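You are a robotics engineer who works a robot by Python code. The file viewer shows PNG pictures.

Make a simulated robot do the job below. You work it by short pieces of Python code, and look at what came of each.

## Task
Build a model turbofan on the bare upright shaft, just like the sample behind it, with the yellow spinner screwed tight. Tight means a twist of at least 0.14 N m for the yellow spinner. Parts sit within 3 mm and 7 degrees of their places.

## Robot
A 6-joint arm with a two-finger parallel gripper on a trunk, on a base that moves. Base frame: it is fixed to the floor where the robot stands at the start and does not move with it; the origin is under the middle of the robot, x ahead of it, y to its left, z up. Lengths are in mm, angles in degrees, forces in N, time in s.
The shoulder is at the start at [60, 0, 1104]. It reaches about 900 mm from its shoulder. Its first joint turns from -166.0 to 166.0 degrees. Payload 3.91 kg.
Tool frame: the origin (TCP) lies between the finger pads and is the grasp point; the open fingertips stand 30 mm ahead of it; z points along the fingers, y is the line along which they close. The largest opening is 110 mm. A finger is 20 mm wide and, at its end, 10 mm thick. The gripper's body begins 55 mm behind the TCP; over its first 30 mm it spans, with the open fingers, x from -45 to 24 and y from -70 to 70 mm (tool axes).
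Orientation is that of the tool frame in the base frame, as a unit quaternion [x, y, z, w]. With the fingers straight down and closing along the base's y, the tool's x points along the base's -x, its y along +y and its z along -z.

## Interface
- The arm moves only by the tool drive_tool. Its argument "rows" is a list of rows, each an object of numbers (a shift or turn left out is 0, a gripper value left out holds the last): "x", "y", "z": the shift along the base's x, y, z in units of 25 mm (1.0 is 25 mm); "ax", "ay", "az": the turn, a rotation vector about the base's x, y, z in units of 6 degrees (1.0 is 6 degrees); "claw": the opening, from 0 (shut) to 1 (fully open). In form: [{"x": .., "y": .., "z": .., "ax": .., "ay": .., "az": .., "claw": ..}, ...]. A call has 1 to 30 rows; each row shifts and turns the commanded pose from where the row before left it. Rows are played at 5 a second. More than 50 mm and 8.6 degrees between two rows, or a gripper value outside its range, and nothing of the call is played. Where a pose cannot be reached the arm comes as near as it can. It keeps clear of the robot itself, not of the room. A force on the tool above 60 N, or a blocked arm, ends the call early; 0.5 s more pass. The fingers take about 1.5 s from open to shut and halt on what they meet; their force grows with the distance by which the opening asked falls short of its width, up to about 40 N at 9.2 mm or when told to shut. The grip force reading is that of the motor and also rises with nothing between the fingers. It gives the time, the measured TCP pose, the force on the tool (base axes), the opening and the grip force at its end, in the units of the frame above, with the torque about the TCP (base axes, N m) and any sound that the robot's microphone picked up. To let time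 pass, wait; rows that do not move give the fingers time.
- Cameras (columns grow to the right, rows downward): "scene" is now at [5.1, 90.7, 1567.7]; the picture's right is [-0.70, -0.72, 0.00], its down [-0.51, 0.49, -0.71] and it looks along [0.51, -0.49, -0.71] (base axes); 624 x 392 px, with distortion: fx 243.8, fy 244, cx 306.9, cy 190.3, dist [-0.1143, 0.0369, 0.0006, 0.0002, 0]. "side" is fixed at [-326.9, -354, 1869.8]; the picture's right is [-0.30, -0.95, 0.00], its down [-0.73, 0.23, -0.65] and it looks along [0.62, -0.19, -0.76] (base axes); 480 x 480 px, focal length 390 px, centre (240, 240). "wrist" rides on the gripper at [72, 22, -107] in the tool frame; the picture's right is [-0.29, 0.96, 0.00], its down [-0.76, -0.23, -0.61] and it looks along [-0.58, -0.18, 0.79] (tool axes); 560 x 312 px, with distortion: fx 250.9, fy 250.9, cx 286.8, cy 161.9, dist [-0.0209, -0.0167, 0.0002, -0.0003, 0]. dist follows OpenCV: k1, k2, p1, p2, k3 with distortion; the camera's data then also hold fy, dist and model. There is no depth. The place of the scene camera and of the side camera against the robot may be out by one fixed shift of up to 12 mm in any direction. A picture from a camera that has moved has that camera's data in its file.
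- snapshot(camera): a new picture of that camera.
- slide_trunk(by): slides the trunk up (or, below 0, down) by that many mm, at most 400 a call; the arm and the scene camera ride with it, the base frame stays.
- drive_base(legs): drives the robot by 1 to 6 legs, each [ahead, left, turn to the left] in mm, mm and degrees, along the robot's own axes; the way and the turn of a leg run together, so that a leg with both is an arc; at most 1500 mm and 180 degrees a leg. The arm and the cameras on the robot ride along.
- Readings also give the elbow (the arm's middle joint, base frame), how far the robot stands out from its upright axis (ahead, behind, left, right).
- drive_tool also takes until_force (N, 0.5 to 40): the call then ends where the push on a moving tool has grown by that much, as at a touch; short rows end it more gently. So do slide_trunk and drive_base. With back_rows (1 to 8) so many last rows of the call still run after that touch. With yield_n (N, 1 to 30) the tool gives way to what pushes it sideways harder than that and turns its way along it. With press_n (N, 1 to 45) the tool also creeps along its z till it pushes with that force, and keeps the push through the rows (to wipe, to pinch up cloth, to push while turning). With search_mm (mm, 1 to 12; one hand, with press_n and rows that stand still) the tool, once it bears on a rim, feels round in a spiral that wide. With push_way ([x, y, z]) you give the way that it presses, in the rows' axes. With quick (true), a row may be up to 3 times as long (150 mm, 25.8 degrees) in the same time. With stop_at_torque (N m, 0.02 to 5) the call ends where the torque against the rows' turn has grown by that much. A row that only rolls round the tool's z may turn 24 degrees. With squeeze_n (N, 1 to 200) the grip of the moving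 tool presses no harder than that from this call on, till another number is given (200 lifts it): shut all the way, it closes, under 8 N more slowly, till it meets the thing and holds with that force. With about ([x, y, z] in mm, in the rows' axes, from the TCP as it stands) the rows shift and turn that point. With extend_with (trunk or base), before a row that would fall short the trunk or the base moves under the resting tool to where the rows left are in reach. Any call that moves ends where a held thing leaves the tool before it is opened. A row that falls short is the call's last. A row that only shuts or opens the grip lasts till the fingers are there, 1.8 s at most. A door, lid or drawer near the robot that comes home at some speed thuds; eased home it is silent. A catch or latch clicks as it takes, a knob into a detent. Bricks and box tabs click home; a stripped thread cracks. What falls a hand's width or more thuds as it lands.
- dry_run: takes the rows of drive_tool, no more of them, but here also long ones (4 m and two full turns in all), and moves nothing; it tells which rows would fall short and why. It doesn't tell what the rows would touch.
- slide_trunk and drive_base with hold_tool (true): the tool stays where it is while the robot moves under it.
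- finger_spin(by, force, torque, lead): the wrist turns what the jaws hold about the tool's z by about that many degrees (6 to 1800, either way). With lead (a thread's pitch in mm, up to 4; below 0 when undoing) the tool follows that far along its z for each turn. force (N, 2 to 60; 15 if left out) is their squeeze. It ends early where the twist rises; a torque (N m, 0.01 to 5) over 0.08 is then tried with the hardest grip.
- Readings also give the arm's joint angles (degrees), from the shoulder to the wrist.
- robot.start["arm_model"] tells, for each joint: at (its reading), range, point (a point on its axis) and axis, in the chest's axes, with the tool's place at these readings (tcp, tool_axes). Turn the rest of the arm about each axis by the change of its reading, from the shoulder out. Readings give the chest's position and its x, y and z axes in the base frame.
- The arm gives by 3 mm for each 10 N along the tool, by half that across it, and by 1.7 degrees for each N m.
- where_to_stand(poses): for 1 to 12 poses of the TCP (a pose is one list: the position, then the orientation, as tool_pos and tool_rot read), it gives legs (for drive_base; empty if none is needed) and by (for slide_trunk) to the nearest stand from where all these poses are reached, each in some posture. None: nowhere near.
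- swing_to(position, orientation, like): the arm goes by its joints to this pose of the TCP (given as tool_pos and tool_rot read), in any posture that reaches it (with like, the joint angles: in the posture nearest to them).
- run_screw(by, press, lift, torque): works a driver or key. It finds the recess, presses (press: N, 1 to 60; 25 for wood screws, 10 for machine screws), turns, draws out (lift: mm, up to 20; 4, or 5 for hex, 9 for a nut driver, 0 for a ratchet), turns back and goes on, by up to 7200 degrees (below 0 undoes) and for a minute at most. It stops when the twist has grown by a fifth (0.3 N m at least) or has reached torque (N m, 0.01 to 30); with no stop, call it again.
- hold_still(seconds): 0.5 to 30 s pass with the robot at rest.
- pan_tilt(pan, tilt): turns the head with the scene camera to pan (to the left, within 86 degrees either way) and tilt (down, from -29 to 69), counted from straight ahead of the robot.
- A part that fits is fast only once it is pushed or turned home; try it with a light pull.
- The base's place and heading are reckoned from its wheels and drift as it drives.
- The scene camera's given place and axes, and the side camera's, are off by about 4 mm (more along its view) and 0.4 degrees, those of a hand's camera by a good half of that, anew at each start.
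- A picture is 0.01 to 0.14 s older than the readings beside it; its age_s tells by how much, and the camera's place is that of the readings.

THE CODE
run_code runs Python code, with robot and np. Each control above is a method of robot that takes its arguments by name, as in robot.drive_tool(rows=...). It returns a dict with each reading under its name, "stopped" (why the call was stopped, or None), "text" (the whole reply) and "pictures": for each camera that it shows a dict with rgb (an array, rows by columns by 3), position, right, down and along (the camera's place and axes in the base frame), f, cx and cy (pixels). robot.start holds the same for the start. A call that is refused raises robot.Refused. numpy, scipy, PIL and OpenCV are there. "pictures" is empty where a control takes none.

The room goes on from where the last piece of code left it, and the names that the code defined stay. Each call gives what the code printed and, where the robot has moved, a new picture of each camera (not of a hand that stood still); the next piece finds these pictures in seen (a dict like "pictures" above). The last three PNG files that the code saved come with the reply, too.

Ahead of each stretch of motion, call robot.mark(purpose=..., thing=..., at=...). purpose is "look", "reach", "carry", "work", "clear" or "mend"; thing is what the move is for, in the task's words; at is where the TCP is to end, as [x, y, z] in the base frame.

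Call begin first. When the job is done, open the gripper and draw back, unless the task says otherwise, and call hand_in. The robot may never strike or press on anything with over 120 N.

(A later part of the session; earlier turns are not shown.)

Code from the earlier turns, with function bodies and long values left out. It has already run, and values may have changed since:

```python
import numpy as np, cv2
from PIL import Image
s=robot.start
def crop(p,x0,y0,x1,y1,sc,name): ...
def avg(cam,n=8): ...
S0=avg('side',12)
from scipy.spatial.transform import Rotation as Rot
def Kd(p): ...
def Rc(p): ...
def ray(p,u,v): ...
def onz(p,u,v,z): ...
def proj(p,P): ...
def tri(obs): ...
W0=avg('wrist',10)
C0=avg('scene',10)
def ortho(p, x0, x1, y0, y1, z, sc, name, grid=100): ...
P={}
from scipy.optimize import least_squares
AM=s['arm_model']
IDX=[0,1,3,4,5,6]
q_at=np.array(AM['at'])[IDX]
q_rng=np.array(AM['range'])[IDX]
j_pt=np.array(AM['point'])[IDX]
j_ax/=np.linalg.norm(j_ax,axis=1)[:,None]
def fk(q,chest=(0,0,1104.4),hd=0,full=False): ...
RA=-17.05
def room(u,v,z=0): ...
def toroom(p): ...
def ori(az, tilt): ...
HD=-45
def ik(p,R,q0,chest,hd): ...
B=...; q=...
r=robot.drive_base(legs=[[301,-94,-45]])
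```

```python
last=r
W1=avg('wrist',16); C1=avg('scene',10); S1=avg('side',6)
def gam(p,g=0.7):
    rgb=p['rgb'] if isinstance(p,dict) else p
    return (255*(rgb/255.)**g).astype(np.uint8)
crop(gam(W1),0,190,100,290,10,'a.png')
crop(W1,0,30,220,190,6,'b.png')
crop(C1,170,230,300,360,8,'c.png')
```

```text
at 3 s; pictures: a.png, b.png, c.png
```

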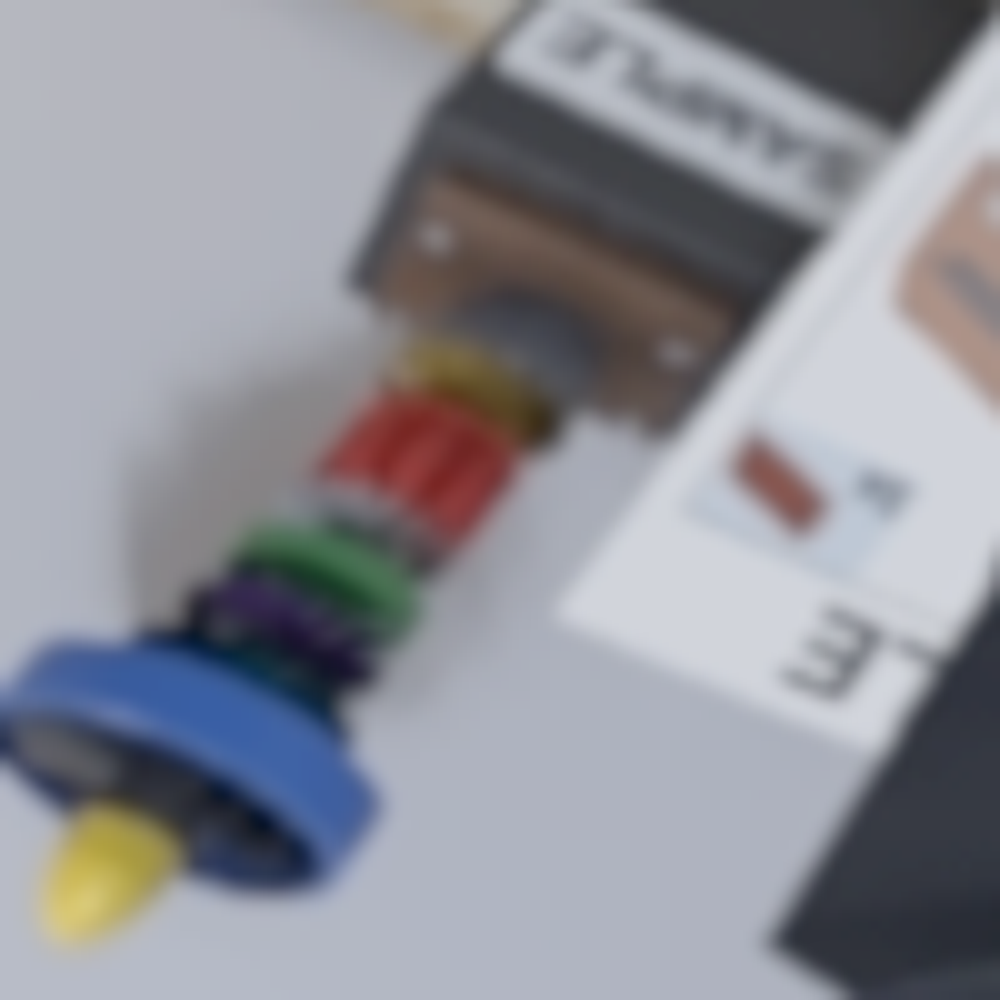

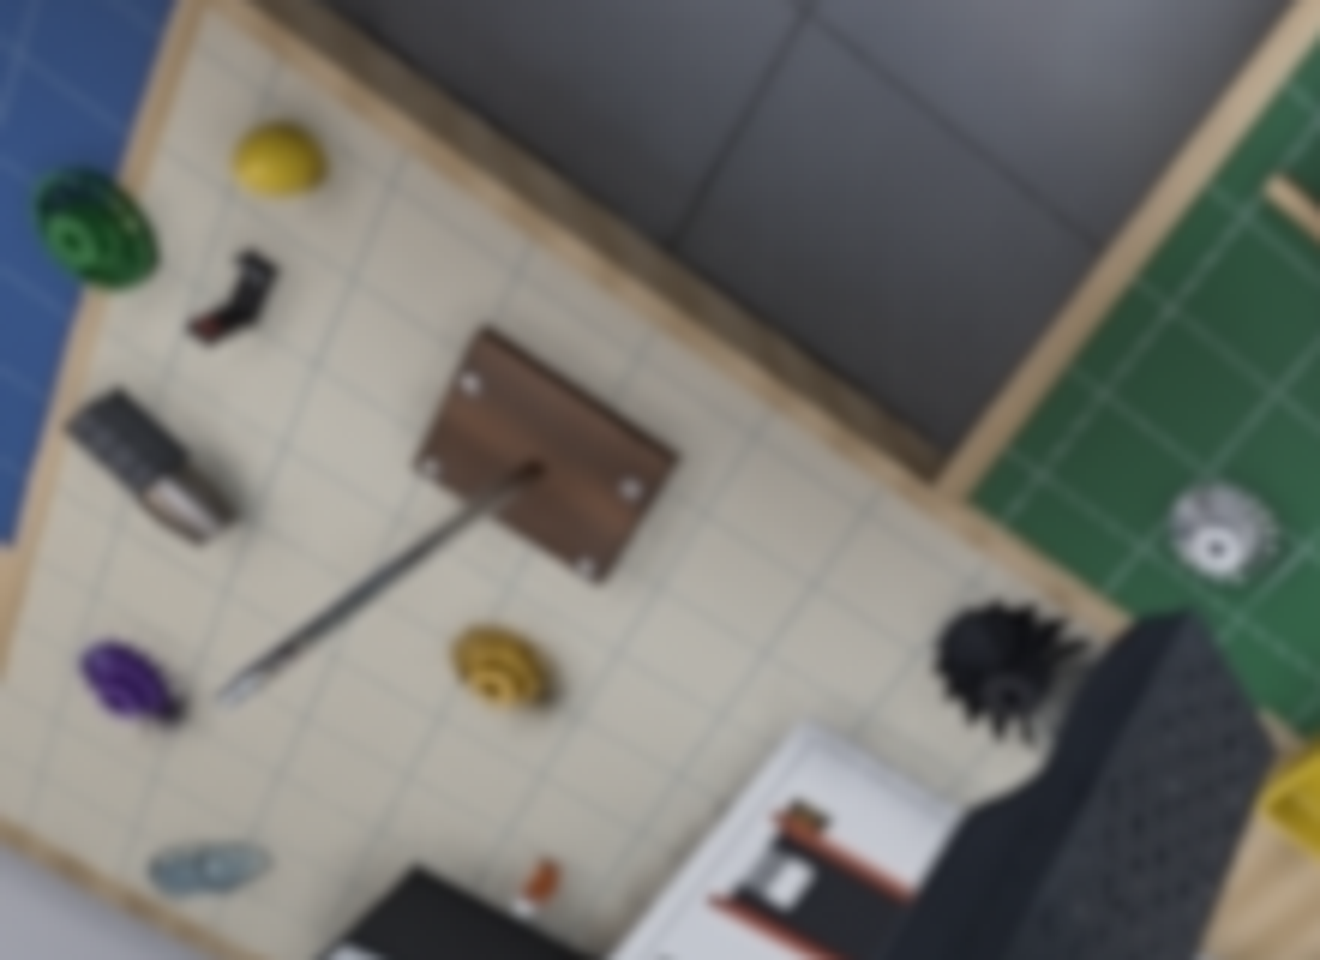

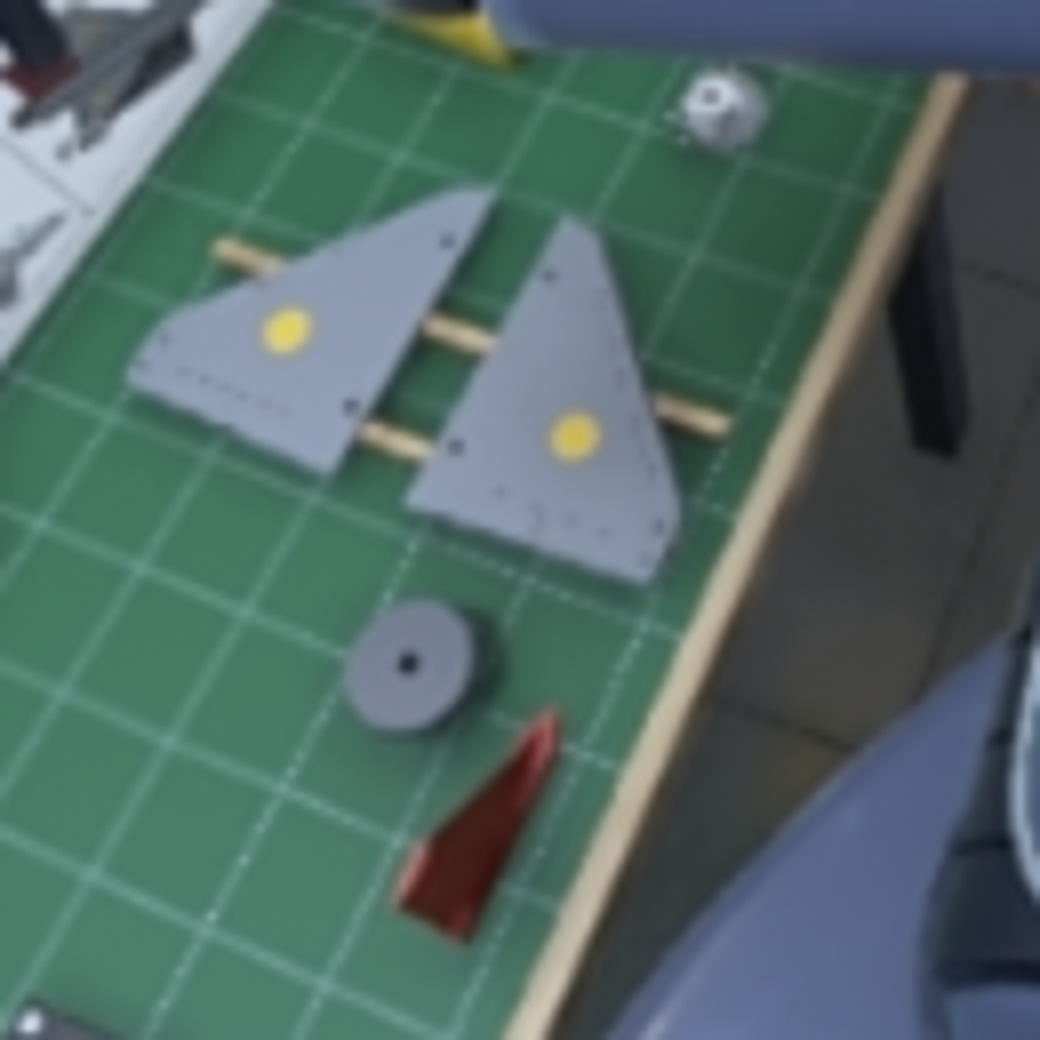

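```python
def cw(X,Y): return (W1,X/6-.5,30+Y/6-.5)
def cc(X,Y): return (C1,170+X/8-.5,230+Y/8-.5)
def cs(X,Y): return (S0,240+X/5,180+Y/5)
def cl(X,Y): return (S0,X/5,140+Y/5)
for n,o in [('white',[cw(1217,548),cc(711,96),cl(1209,541)]),('gold',[cw(492,687),cs(478,591)]),('green',[cw(72,241),cs(375,905)]),('purple',[cw(110,694),cs(765,792)]),('fan',[cw(1008,697),cs(194,367)]),('tip',[cw(222,699),cs(319,472)]),('foot',[cw(538,466),cs(287,629)]),('spin',[cw(280,160),cs(208,817)]),('corner',[cw(940,483),cs(117,476)]),
 ('gray',[cc(408,663),cl(826,535),(W1,273,40)]),('dot1',[cc(575,437),cl(977,561),(W1,238.5,71.5)]),('dot2',[cc(288,331),cl(991,415),(W1,282,111)]),('fintop',[cc(398,905),cl(694,555)]),('fintop2',[cc(415,845),cl(722,555)]),('finnose',[cc(555,708),cl(833,611)]),('finback',[cc(468,942),cl(715,624)])]:
    print(n,tri(o))
crop(W1,180,0,400,150,6,'a.png')
crop(W1,420,0,560,100,8,'b.png')
crop(C1,50,280,170,392,8,'c.png')
```

```text
white (array([ 489.8, -615.8,  815.2]), [8.3, 8.8, 0.5])
gold (array([ 209. , -836.7,  812.4]), [0.9, 0.9])
green (array([  38.2, -686.6,  814.7]), [2.4, 2.4])
purple (array([  32.5, -932.1,  815.8]), [2.5, 2.5])
fan (array([ 428.1, -728.2,  814.7]), [2.3, 2.3])
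tip (array([ 219.6, -709.9,  981.3]), [0.7, 0.7])
foot (array([ 221.3, -710.9,  806.6]), [2.9, 2.9])
spin (array([ 119. , -618.4,  806.6]), [2.4, 2.4])
corner (array([ 373.3, -652.3,  789.4]), [4.0, 4.0])
gray (array([ 565.1, -359.8,  827.4]), [9.0, 1.7, 10.4])
dot1 (array([ 525.1, -457.5,  809.2]), [8.3, 0.1, 8.3])
dot2 (array([ 657.3, -499.1,  808.7]), [8.7, 0.4, 8.5])
fintop (array([ 533.3, -277.1,  875.3]), [1.8, 1.8])
fintop2 (array([ 532.8, -295.1,  870.6]), [2.9, 2.9])
finnose (array([ 509.3, -356.4,  815.4]), [2.9, 2.9])
finback (array([ 526.8, -278.5,  809.5]), [3.3, 3.3])
at 3 s; pictures: a.png, b.png, c.png
```

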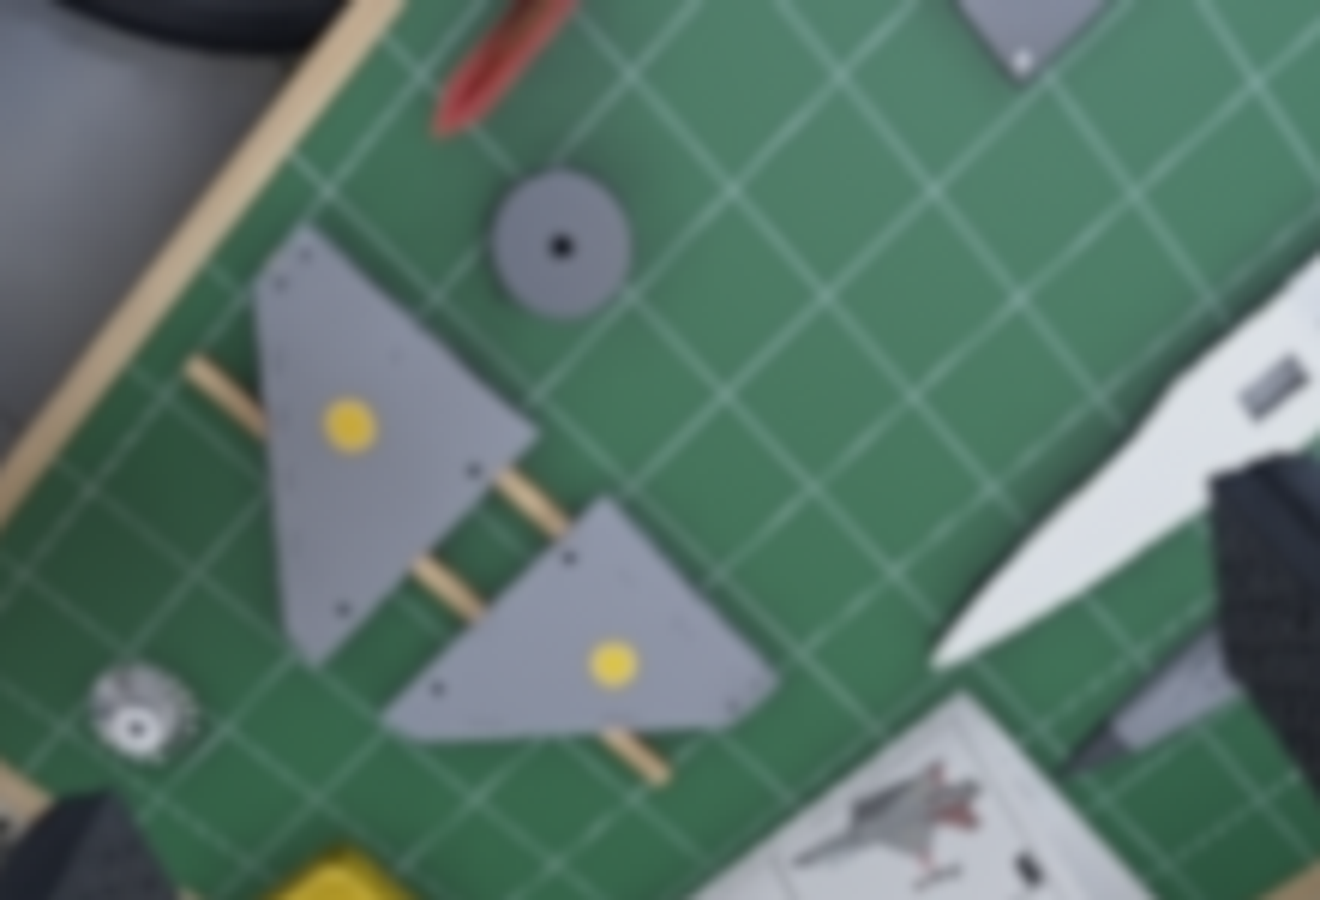

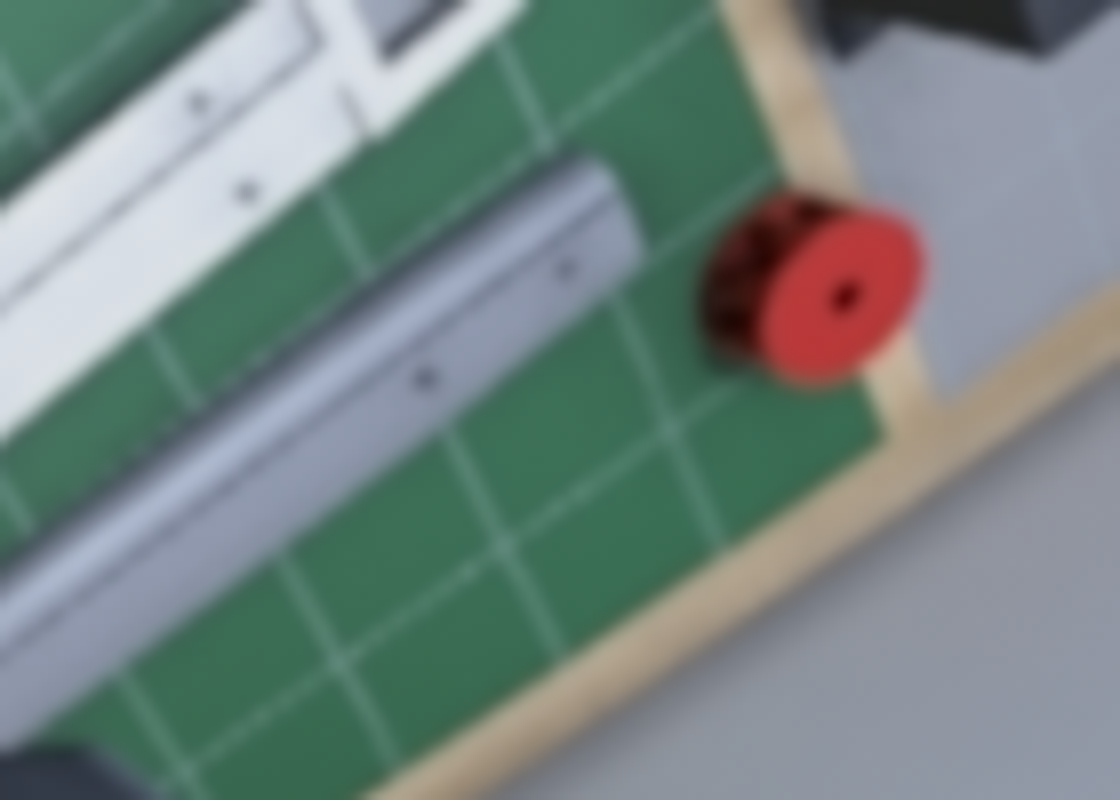

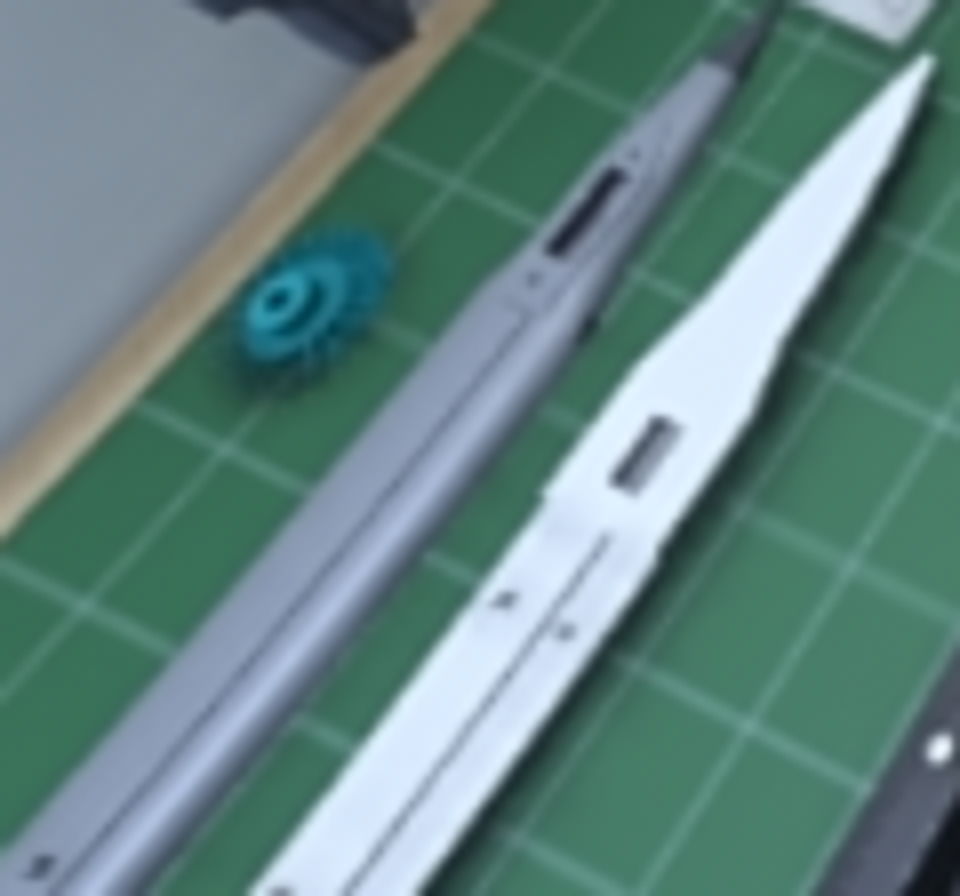

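```python
from scipy import ndimage as ndi
def w(X,Y): return (180+X/6-.5,Y/6-.5)
G=[((632,75),(0,0)),((733,190),(1,0)),((828,295),(2,0)),((915,393),(3,0)),((843,75),(1,1)),((934,191),(2,1)),((1019,296),(3,1)),((1135,193),(3,2)),((727,393),(2,-1)),((815,486),(3,-1)),((896,571),(4,-1)),((802,652),(4,-2)),((328,189),(-1,-2)),((1255,80),(3,3))]
for z in (780,790,800):
    Q=np.array([toroom(onz(W1,*w(*a),z)) for a,b in G]); I=np.array([b for a,b in G],float)
    c=np.linalg.lstsq(np.c_[I,np.ones(len(I))],Q[:,:2],rcond=None)[0]; print(z,c.round(2).tolist(),np.abs(np.c_[I,np.ones(len(I))]@c-Q[:,:2]).max())
for n,a,b in [('white',(137,728),(250,200)),('gray',(561,245),(576,216)),('dot1',(351,426),(441,190)),('dot2',(613,664),(511,321))]:
    print(n,tri([(W1,*w(*a)),(W0,b[0]/4-.5,120+b[1]/4-.5)]))
print([np.linalg.norm(onz(W1,*w(*a),820)-onz(W1,*w(*b),820)) for a,b in [((491,245),(632,245)),((561,168),(561,321))]])
```

```text
780 [[51.62, 0.03], [0.19, 51.54], [628.66, -119.07]] 0.6968610355204419
790 [[50.77, 0.03], [0.19, 50.69], [627.95, -118.22]] 0.6853082995201021
800 [[49.91, 0.03], [0.18, 49.83], [627.24, -117.37]] 0.673755563519876
white (array([ 490.6, -612.1,  804.1]), [1.2, 1.2])
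gray (array([ 566.2, -350. ,  827. ]), [0.3, 0.3])
dot1 (array([ 524.5, -446.7,  811.8]), [0.7, 0.7])
dot2 (array([ 655.7, -487.1,  812.5]), [0.6, 0.6])
[np.float64(48.69702473487626), np.float64(49.19564297197929)]
at 3 s; pictures: none, as the robot has not moved
```

```python
from scipy.spatial.transform import Slerp
ZT=797.5
CH=np.array(last['chest position']); HD=-45.2
def meas(r): return np.array(r['tool_pos'],float),Rot.from_quat(r['tool_rot']).as_matrix()
cmd={'p':meas(last)[0],'R':meas(last)[1],'o':110.}
def plan(pts,R1=None,o1=None,v=45.,w=7.5,rad=60.,rspan=(0,1),ospan=(0,1),acc=3.0):
    """pts: via points and end; v mm/row, w deg/row; rspan: share of the way in which the hand turns"""
    pts=[cmd['p']]+[np.array(p,float) for p in pts]
    dense=[pts[0]]
    for i in range(1,len(pts)-1):
        a,b,c=pts[i-1:i+2]; la,lc=np.linalg.norm(a-b),np.linalg.norm(c-b)
        ri=rad[i-1] if np.ndim(rad) else rad
        A=b+(a-b)/la*min(ri,la*(0.5 if i>1 else .7)); C=b+(c-b)/lc*min(ri,lc*(0.5 if i<len(pts)-2 else .7))
        for t in np.linspace(0,1,20): dense.append((1-t)**2*A+2*t*(1-t)*b+t*t*C)
    dense.append(pts[-1]); dense=np.array(dense)
    L=np.r_[0,np.cumsum(np.linalg.norm(np.diff(dense,axis=0),axis=1)+1e-9)]
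    f=np.linspace(0,1,600); Pp=np.array([np.interp(f*L[-1],L,dense[:,k]) for k in range(3)]).T
    R0=cmd['R']; R1=R0 if R1 is None else R1
    g=np.clip((f-rspan[0])/(rspan[1]-rspan[0]),0,1)
    if tuple(rspan)!=(0,1): g=0.5*g+0.5*g*g*(3-2*g)
    rv=Rot.from_matrix(R1@R0.T).as_rotvec(); ang=np.degrees(np.linalg.norm(rv))
    dt=np.maximum(np.linalg.norm(np.diff(Pp,axis=0),axis=1)/v,np.diff(g)*ang/w)+1e-9
    T=np.r_[0,np.cumsum(dt)]
    n=int(np.ceil(T[-1]+acc if T[-1]>acc else 2*np.sqrt(T[-1]*acc))); n=max(n,1)
    k=np.arange(n)+.5; sp=np.minimum(1,np.minimum(k,n-k)/acc); tt=np.cumsum(sp)/sp.sum()*T[-1]
    out=[]
    for t in tt:
        ff=np.interp(t,T,f); p=np.array([np.interp(ff,f,Pp[:,j]) for j in range(3)])
        R=Rot.from_rotvec(rv*np.interp(ff,f,g)).as_matrix()@R0
        o=None if o1 is None else cmd['o']+(o1-cmd['o'])*np.clip((ff-ospan[0])/(ospan[1]-ospan[0]),0,1)
        out.append((p,R,o))
    return out
def rows_of(pl):
    p,R=cmd['p'],cmd['R']; rows=[]
    for a,b,o in pl:
        d=(a-p)/25; e=np.degrees(Rot.from_matrix(b@R.T).as_rotvec())/6
        row=dict(x=d[0],y=d[1],z=d[2],ax=e[0],ay=e[1],az=e[2])
        if o is not None: row['claw']=np.clip(o/110,0,1)
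        rows.append({k:round(float(x),5) for k,x in row.items()}); p,R=a,b
    return rows
def check(pl,step=2):
    q=np.array(last['joint angles'])[IDX]
    for i,(p,R,o) in enumerate(pl):
        q2,e=ik(p,R,q,np.array(last['chest position']),HD)
        if i%step==0 or i==len(pl)-1 or e>.5: print(i,p,q2,'dq',round(np.abs(q2-q).max(),1),round(e,1))
        q=q2
    print(robot.dry_run(rows=rows_of(pl)[:30])['text'])
def show(r):
    p,R=meas(r)
    print('t',r['clock'],'pos',p,'err',p-cmd['p'],np.degrees(Rot.from_matrix(R@cmd['R'].T).as_rotvec()).round(2).tolist(),'F',r['ft_force'],'T',r['torque'],'open',r['opening'],'grip',r['grasp_force'],'q',r['joint angles'],'chest',r['chest position'],'stopped',r['stopped'])
    for l in r['text'].split('\n'):
        if l.split(':')[0] not in ('clock','tool_pos','tool_rot','ft_force','torque','opening','grasp_force','joint angles','elbow','trunk travel left (down, up)','robot x, y, heading','stands out','chest position','chest axes','head pan, tilt'): print('  >>',l)
def go(pl,**kw):
    global last
    while pl:
        part,pl=pl[:30],pl[30:]
        r=robot.drive_tool(rows=rows_of(part),**kw); last=r
        cmd['p'],cmd['R']=part[-1][:2]
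        if part[-1][2] is not None: cmd['o']=part[-1][2]
        show(r)
        if r['stopped']:
            cmd['p'],cmd['R']=meas(r); break
    return r
print('fin nose',toroom(onz(W1,*w(435,135),805)),toroom(onz(W1,*w(545,0),812)),toroom([566,-350,0]))
Rg=ori(62+RA,48); G0=np.array([566,-350,821.])
pre=G0-Rg[:,2]*20+[0,0,85]
pl=plan([pre],Rg,70,ospan=(0.1,.8)); check(pl)
```

```text
fin nose [ 592.  -177.1  805. ] [ 591.7 -120.8  812. ] [ 643.7 -168.7    0. ]
0 [ 575.1 -302.4 1272.1] [-33.2  -1.1  84.6   0.5  96.8  34.3] dq 0.9 0.0
2 [ 573.2 -308.  1238.1] [-28.6  -0.6  90.1   5.4  91.8  37.8] dq 3.4 0.0
4 [ 570.3 -316.4 1187.1] [-21.9   1.2  98.   12.8  84.   41.4] dq 4.0 0.0
6 [ 567.5 -324.8 1136.1] [-15.4   4.6 105.3  20.5  75.9  42.8] dq 4.1 0.0
8 [ 564.7 -333.2 1085.1] [ -9.1  10.  111.7  29.1  67.9  41.6] dq 4.5 0.0
10 [ 561.9 -341.6 1034.1] [ -3.1  17.7 117.   39.4  60.4  37.5] dq 5.4 0.0
12 [ 559.  -350.   983.1] [  2.4  27.9 120.8  51.8  54.5  30. ] dq 6.5 0.0
14 [ 556.4 -357.7  936.4] [  7.1  39.2 122.4  64.9  51.7  21. ] dq 6.1 0.0
16 [ 555.5 -360.5  919.4] [  8.7  43.5 122.6  69.7  51.5  17.6] dq 1.2 0.0
every row is in reach
at 3 s; pictures: scene, wrist, side
```

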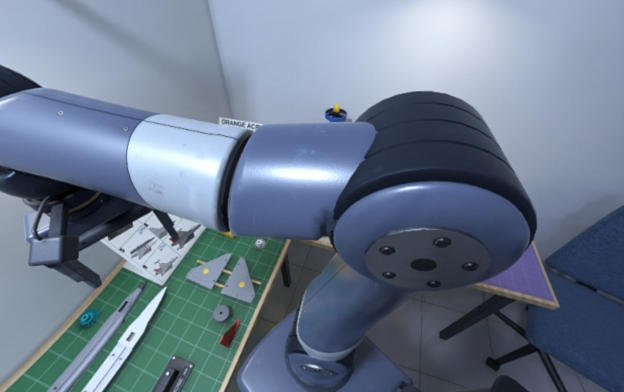

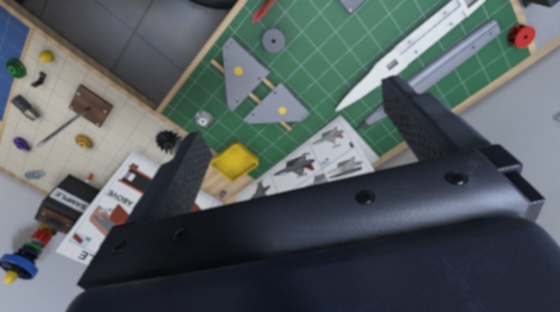

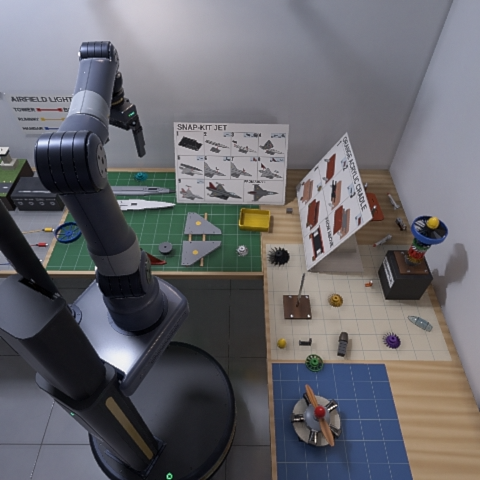

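```python
robot.mark(purpose='reach',thing='grey exhaust nozzle',at=(G0-Rg[:,2]*20).tolist())
r=go(pl)
V={}
def view(name,n=10):
    p=avg('wrist',n); p['tp'],p['tR']=meas(last); p['cp'],p['cR']=cmd['p'].copy(),cmd['R'].copy(); V[name]=p; return p
W2=view('gray_pre')
print({k:v for k,v in W2.items() if k!='rgb'})
crop(W2,0,0,560,312,2.5,'a.png')
```

```text
t 6.6 pos [ 558.  -361.2  917.9] err [ 2.5 -0.7 -1.5] [0.07, 0.0, 0.0] F [-0.2, -0.5, 0.0] T [-0.01, -0.02, -0.02] open 69.5 grip 0.0 q [8.7, 43.5, 0.0, 122.6, 69.7, 51.6, 17.7] chest [242.3, -200.0, 1104.6] stopped None
  >> joints allow a turn about the tool's z of: [150.0, -190.0]
{'position': array([ 550.3, -399. , 1041.8]), 'right': array([ 0.5, -0.8, -0.2]), 'down': array([-0.8, -0.5, -0.2]), 'along': array([ 0. ,  0.3, -1. ]), 'f': 250.9, 'cx': 286.8, 'cy': 161.9, 'fy': 250.9, 'dist': array([-0., -0.,  0., -0.,  0.]), 'model': 'radial', 'age_s': 0.045, 'tp': array([ 558. , -361.2,  917.9]), 'tR': array([[ 0.5,  0.7,  0.5],
       [ 0.5, -0.7,  0.5],
       [ 0.7, -0. , -0.7]]), 'cp': array([ 555.5, -360.5,  919.4]), 'cR': array([[ 0.5,  0.7,  0.5],
       [ 0.5, -0.7,  0.5],
       [ 0.7, -0. , -0.7]])}
at 7 s; pictures: scene, wrist, side, a.png
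```

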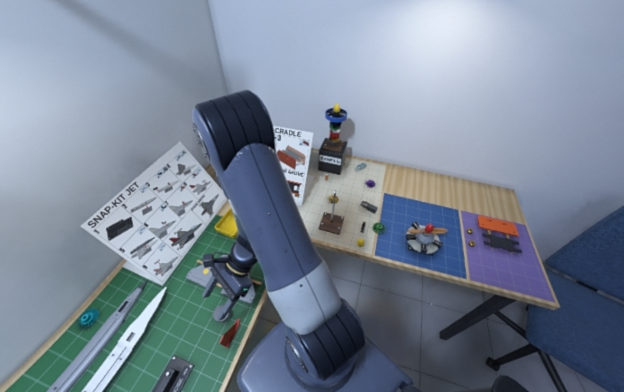

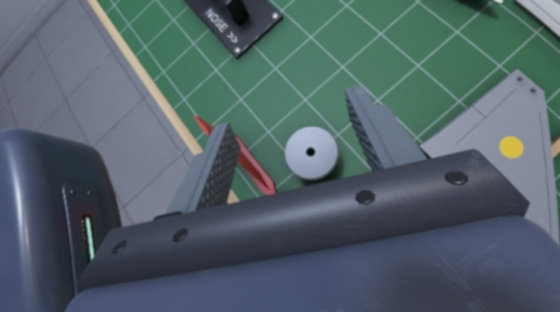

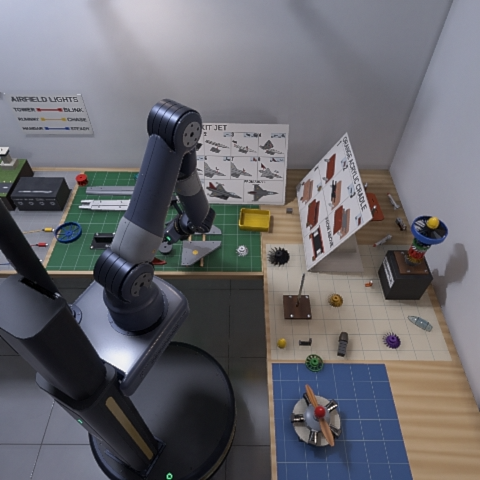

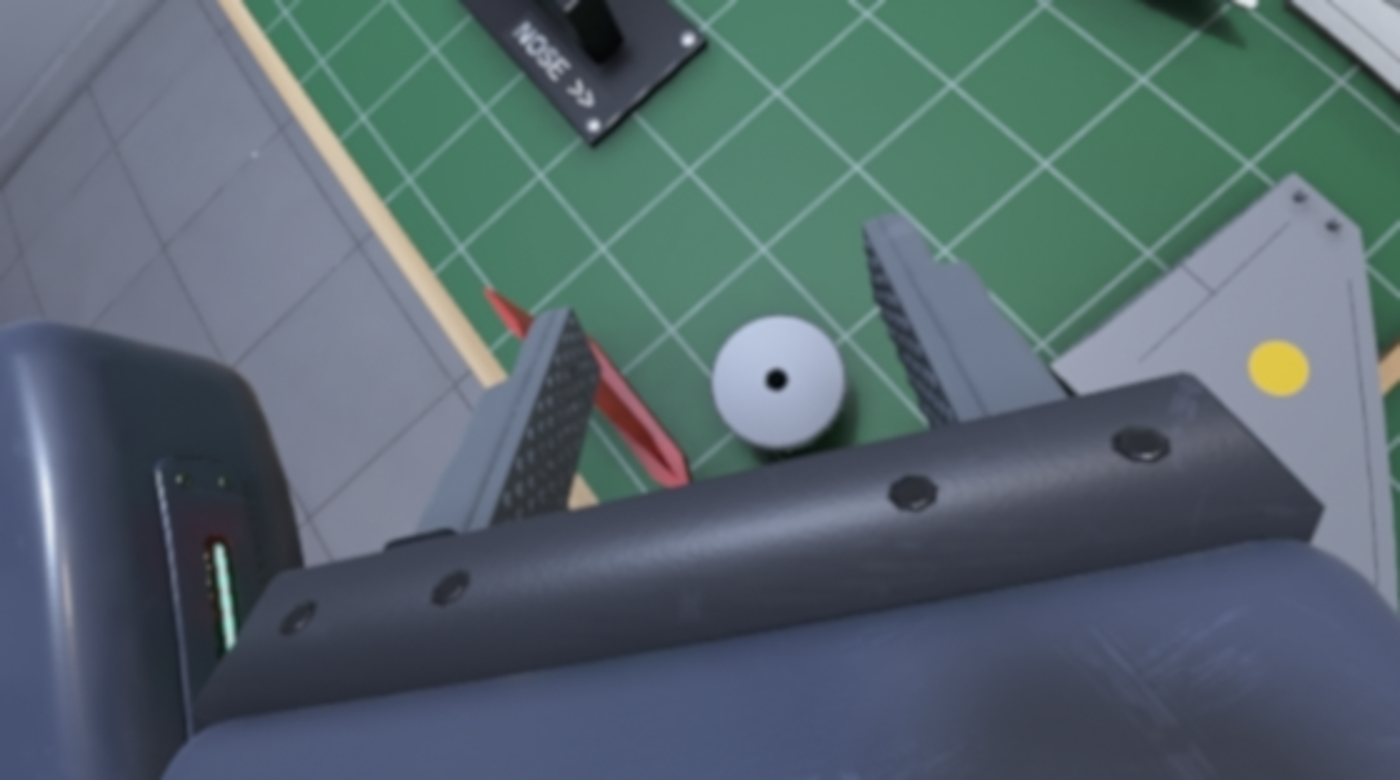

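```python
np.set_printoptions(precision=2,suppress=True,linewidth=170)
cmd['p']=meas(last)[0]
def moved(p,x):
    q=dict(p); R=Rc(p)@Rot.from_rotvec(np.radians(x[3:6])).as_matrix().T
    q['right'],q['down'],q['along']=R; q['position']=np.array(p['position'])+x[:3]; return q
def samp(im,uv): return ndi.map_coordinates(im,[uv[...,1],uv[...,0]],order=1,mode='nearest')
def gridobs(p,org,z,ur,vr,kind='green',win=4):
    rgb=p['rgb'].astype(float); g=ndi.gaussian_filter(rgb.mean(2),0.7)
    if kind=='green': ok=(rgb[...,1]>rgb[...,0]+14)&(rgb[...,1]>rgb[...,2]-2)
    else:
        g=-ndi.gaussian_filter(rgb[...,0],0.7); ok=(rgb.min(2)>95)&(np.ptp(rgb,axis=2)<30)
    ok=ndi.binary_erosion(ndi.binary_closing(ok,iterations=1),iterations=3).astype(float)
    obs=[]; t=np.linspace(-win,win,8*win+1)
    for ax in (0,1):
        ra,rb=(ur,vr) if ax==0 else (vr,ur)
        for a in org[ax]+50*np.arange(np.ceil((ra[0]-org[ax])/50),(ra[1]-org[ax])/50):
            bs=np.arange(rb[0],rb[1],5.); bs=bs[np.abs((bs-org[1-ax]+25)%50-25)>8]
            X=np.array([room(a,b,z) if ax==0 else room(b,a,z) for b in bs]); D=room(0,1) if ax==0 else room(1,0)
            c=(X-p['position'])@Rc(p).T; X=X[(c[:,2]>50)&(np.abs(c[:,0])<1.2*c[:,2])&(np.abs(c[:,1])<.7*c[:,2])]
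            if not len(X): continue
            uv=proj(p,X); d=proj(p,X+D)-uv; d/=np.linalg.norm(d,axis=1)[:,None]; nn=np.c_[-d[:,1],d[:,0]]
            for Xi,u,n,dd in zip(X,uv,nn,d):
                if not(6<u[0]<553 and 6<u[1]<305): continue
                L=u+t[:,None]*n
                if samp(ok,L).min()<.9: continue
                pr=(samp(g,L)+samp(g,L+dd)+samp(g,L-dd))/3; pr=pr-np.linspace(pr[0],pr[-1],len(t))
                if pr.max()<4: continue
                wt=np.clip(pr-.4*pr.max(),0,None); obs.append((Xi,u+n*(wt@t)/wt.sum(),n))
    return [np.array(a) for a in zip(*obs)]
def gridfit(p,org,z,ur,vr,kind='green'):
    x=np.zeros(6)
    for win in (7,5,4):
        X,U,N=gridobs(moved(p,x),org,z,ur,vr,kind,win)
        f=lambda x:((proj(moved(p,x),X)-U)*N).sum(1)
        rr=least_squares(f,x,loss='soft_l1',f_scale=.2); x=rr.x
    return x,len(X),np.median(np.abs(rr.fun)),(X,U,N)
GO=(627.4,-117.6); GUR=(572,1100); GVR=(-500,200)
for n,p in (('W0',W0),('W1',W1),('W2',W2)):
    print(n,p['position'],gridfit(p,GO,ZT,GUR,GVR)[:3])
def circfit(p,c,z,r0,win=2.0,ch=None,sign=-1,arc=None,it=3,fixr=False):
    """edge of a level circle; sign -1: brighter inside"""
    rgb=p['rgb'].astype(float); g=rgb.mean(2) if ch is None else rgb@np.array(ch,float)
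    c=np.array(c[:2],float); r=r0
    a=np.radians(np.arange(0,360,5.) if arc is None else np.array(arc,float)); E=np.c_[np.cos(a),np.sin(a)]
    for k in range(it):
        t=np.linspace(-win,win,41); Q=c+E[:,None,:]*(r+t)[None,:,None]
        uv=proj(p,np.c_[Q.reshape(-1,2),np.full(Q.size//2,z)]).reshape(len(a),len(t),2)
        pr=ndi.map_coordinates(g,[uv[...,1],uv[...,0]],order=3,mode='nearest')
        d=ndi.gaussian_filter1d(pr,2,axis=1,order=1,mode='nearest'); d=np.abs(d) if sign==0 else sign*d
        wt=np.clip(d-.6*d.max(1,keepdims=True),0,None)+1e-12; te=(wt@t)/wt.sum(1)
        good=d.max(1)>.35*np.median(d.max(1)); pts=(c+E*(r+te)[:,None])[good]
        rr=least_squares(lambda x:np.linalg.norm(pts-x[:2],axis=1)-(r0 if fixr else x[2]),np.r_[c,r],loss='cauchy',f_scale=.2); c=rr.x[:2]; r=r0 if fixr else rr.x[2]
    return np.r_[c,z],round(float(r),2),round(float(np.median(np.abs(rr.fun))),2)
for z in (822,827,832):
    print(z,circfit(W2,onz(W2,311,152,z),z,23.5,3),circfit(W2,onz(W2,310.3,151.5,z),z,4,2,sign=1),circfit(W1,onz(W1,273,40.3,z),z,24,4,ch=(.5,-.5,.5)))
# finger tip corners
def tooldraw(p,op,name,box=(180,60,420,220),sc=5,extra=()):
    im=cv2.resize(np.ascontiguousarray(p['rgb'][box[1]:box[3],box[0]:box[2]]),None,fx=sc,fy=sc,interpolation=cv2.INTER_CUBIC)
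    def pl_(X,col): cv2.polylines(im,[np.round((proj(p,X)+.5-box[:2])*sc).astype(np.int32)],False,col,1,cv2.LINE_AA)
    if op:
      for sg in (-1,1):
        y=sg*op/2; y2=y+sg*10
        pl_(np.array([[10,y,-30],[10,y,30],[-10,y,30],[-10,y,-30]])@p['tR'].T+p['tp'],(255,255,0))
        pl_(np.array([[10,y,30],[10,y2,30],[10,y2,0]])@p['tR'].T+p['tp'],(255,255,0))
    for X in extra: pl_(X,(255,0,255))
    Image.fromarray(im).save(name)
def ring(c,r,z=None):
    a=np.linspace(0,2*np.pi,73); return np.c_[c[0]+r*np.cos(a),c[1]+r*np.sin(a),np.full(73,c[2] if z is None else z)]
tooldraw(W2,69.5,'a.png')
C2=avg('scene',10); crop(gam(C2),300,95,400,255,7,'b.png'); crop(gam(S0),145,232,185,266,20,'c.png')
```

```text
W0 [ 237.6  186.4 1381.7] (array([ 3.61, -1.51, -1.95,  0.02,  0.38,  0.17]), 152, np.float64(0.09098544276242546))
W1 [ 540.1 -236.6 1383.2] (array([-2.89, -0.3 , -3.56, -0.01, -0.29,  0.23]), 442, np.float64(0.04753397521613571))
W2 [ 550.3 -399.  1041.8] (array([-5.37,  1.5 , -3.76, -0.02,  0.03,  0.17]), 261, np.float64(0.03814512605387116))
822 (array([ 573.39, -351.32,  822.  ]), 23.83, 0.17) (array([ 573.58, -351.02,  822.  ]), 3.7, 0.02) (array([ 567.28, -351.24,  822.  ]), 23.52, 0.13)
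827 (array([ 572.87, -352.41,  827.  ]), 23.29, 0.16) (array([ 573.05, -352.12,  827.  ]), 3.62, 0.02) (array([ 567.04, -350.22,  827.  ]), 23.31, 0.13)
832 (array([ 572.34, -353.5 ,  832.  ]), 22.75, 0.16) (array([ 572.52, -353.21,  832.  ]), 3.53, 0.02) (array([ 566.8, -349.2,  832. ]), 23.1, 0.12)
at 7 s; pictures: a.png, b.png, c.png
```

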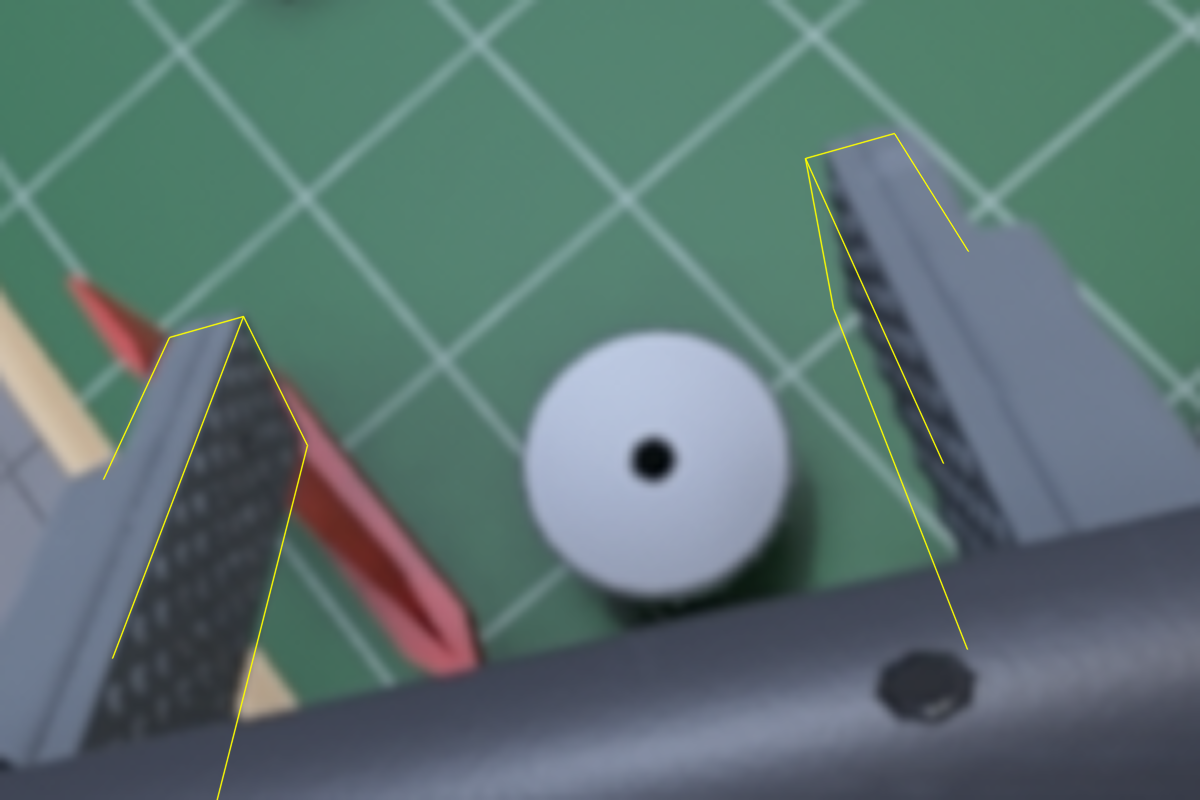

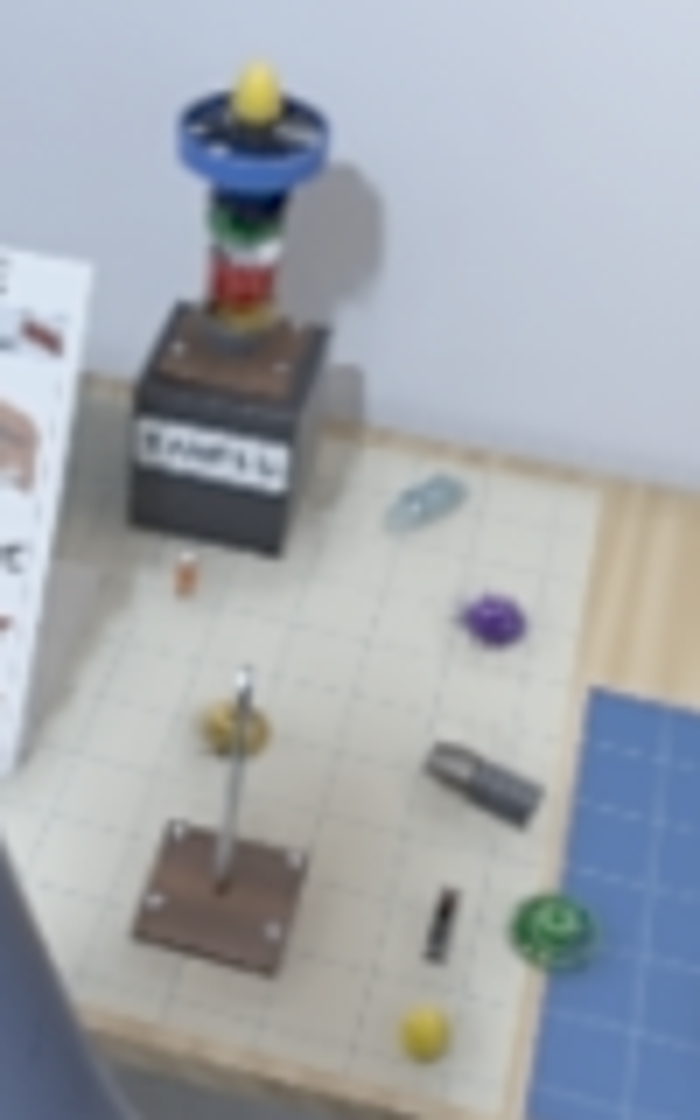

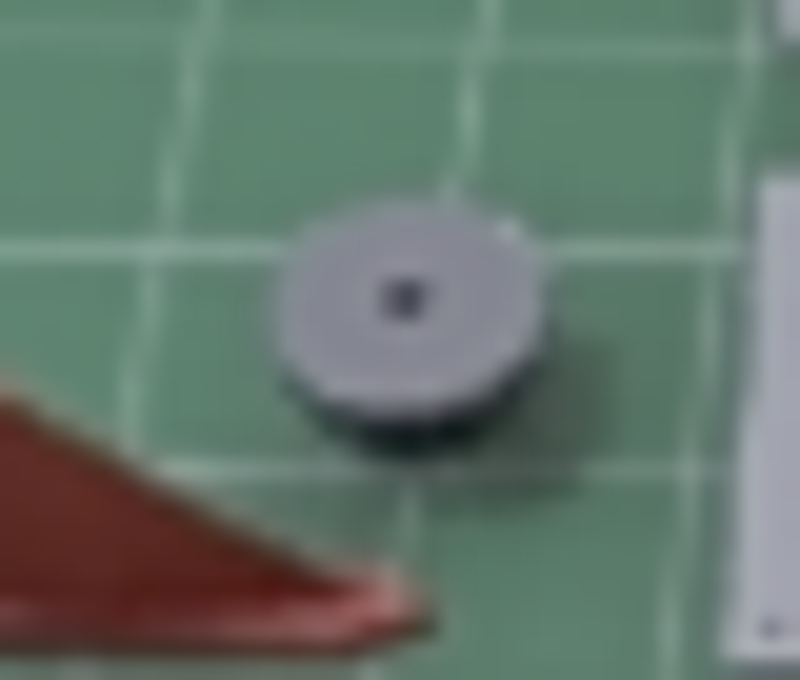

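```python
crop(gam(W2),180,110,260,215,10,'a.png'); crop(gam(W2),335,75,435,180,10,'b.png')
im=np.hstack([gam(W1)[120:230,140:220],gam(W1)[65:175,370:450]]); crop(im,0,0,160,110,9,'c.png')
for p in (W0,W1,W2): print(p['position'],Rc(p).round(4).tolist())
print(Rc(W2)@cmd['R'], (Rc(W0)@np.diag([-1,1,-1])).round(4).tolist())
print(np.degrees(Rot.from_matrix((Rc(W2)@cmd['R']).T@(Rc(W0)@np.diag([-1,1,-1]))).as_rotvec()))
print(last['pictures'].keys(), [ (k,v['position']) for k,v in last['pictures'].items()], seen['wrist']['position'])
```

```text
[ 237.6  186.4 1381.7] [[0.2902, 0.957, 0.0], [0.7581, -0.2299, 0.6102], [0.584, -0.177, -0.7922]]
[ 540.1 -236.6 1383.2] [[0.8844, 0.4668, -0.0024], [0.3721, -0.7016, 0.6077], [0.282, -0.5383, -0.7941]]
[ 550.3 -399.  1041.8] [[0.538, -0.8148, -0.2161], [-0.8428, -0.5143, -0.1588], [0.0182, 0.2676, -0.9634]]
[[-0.29  0.96 -0.  ]
 [-0.76 -0.23 -0.61]
 [-0.58 -0.18  0.79]] [[-0.2902, 0.957, 0.0], [-0.7581, -0.2299, -0.6102], [-0.584, -0.177, 0.7922]]
[-0.08  0.22  0.05]
dict_keys([]) [] [ 550.3 -399.  1041.8]
at 7 s; pictures: a.png, b.png, c.png
```

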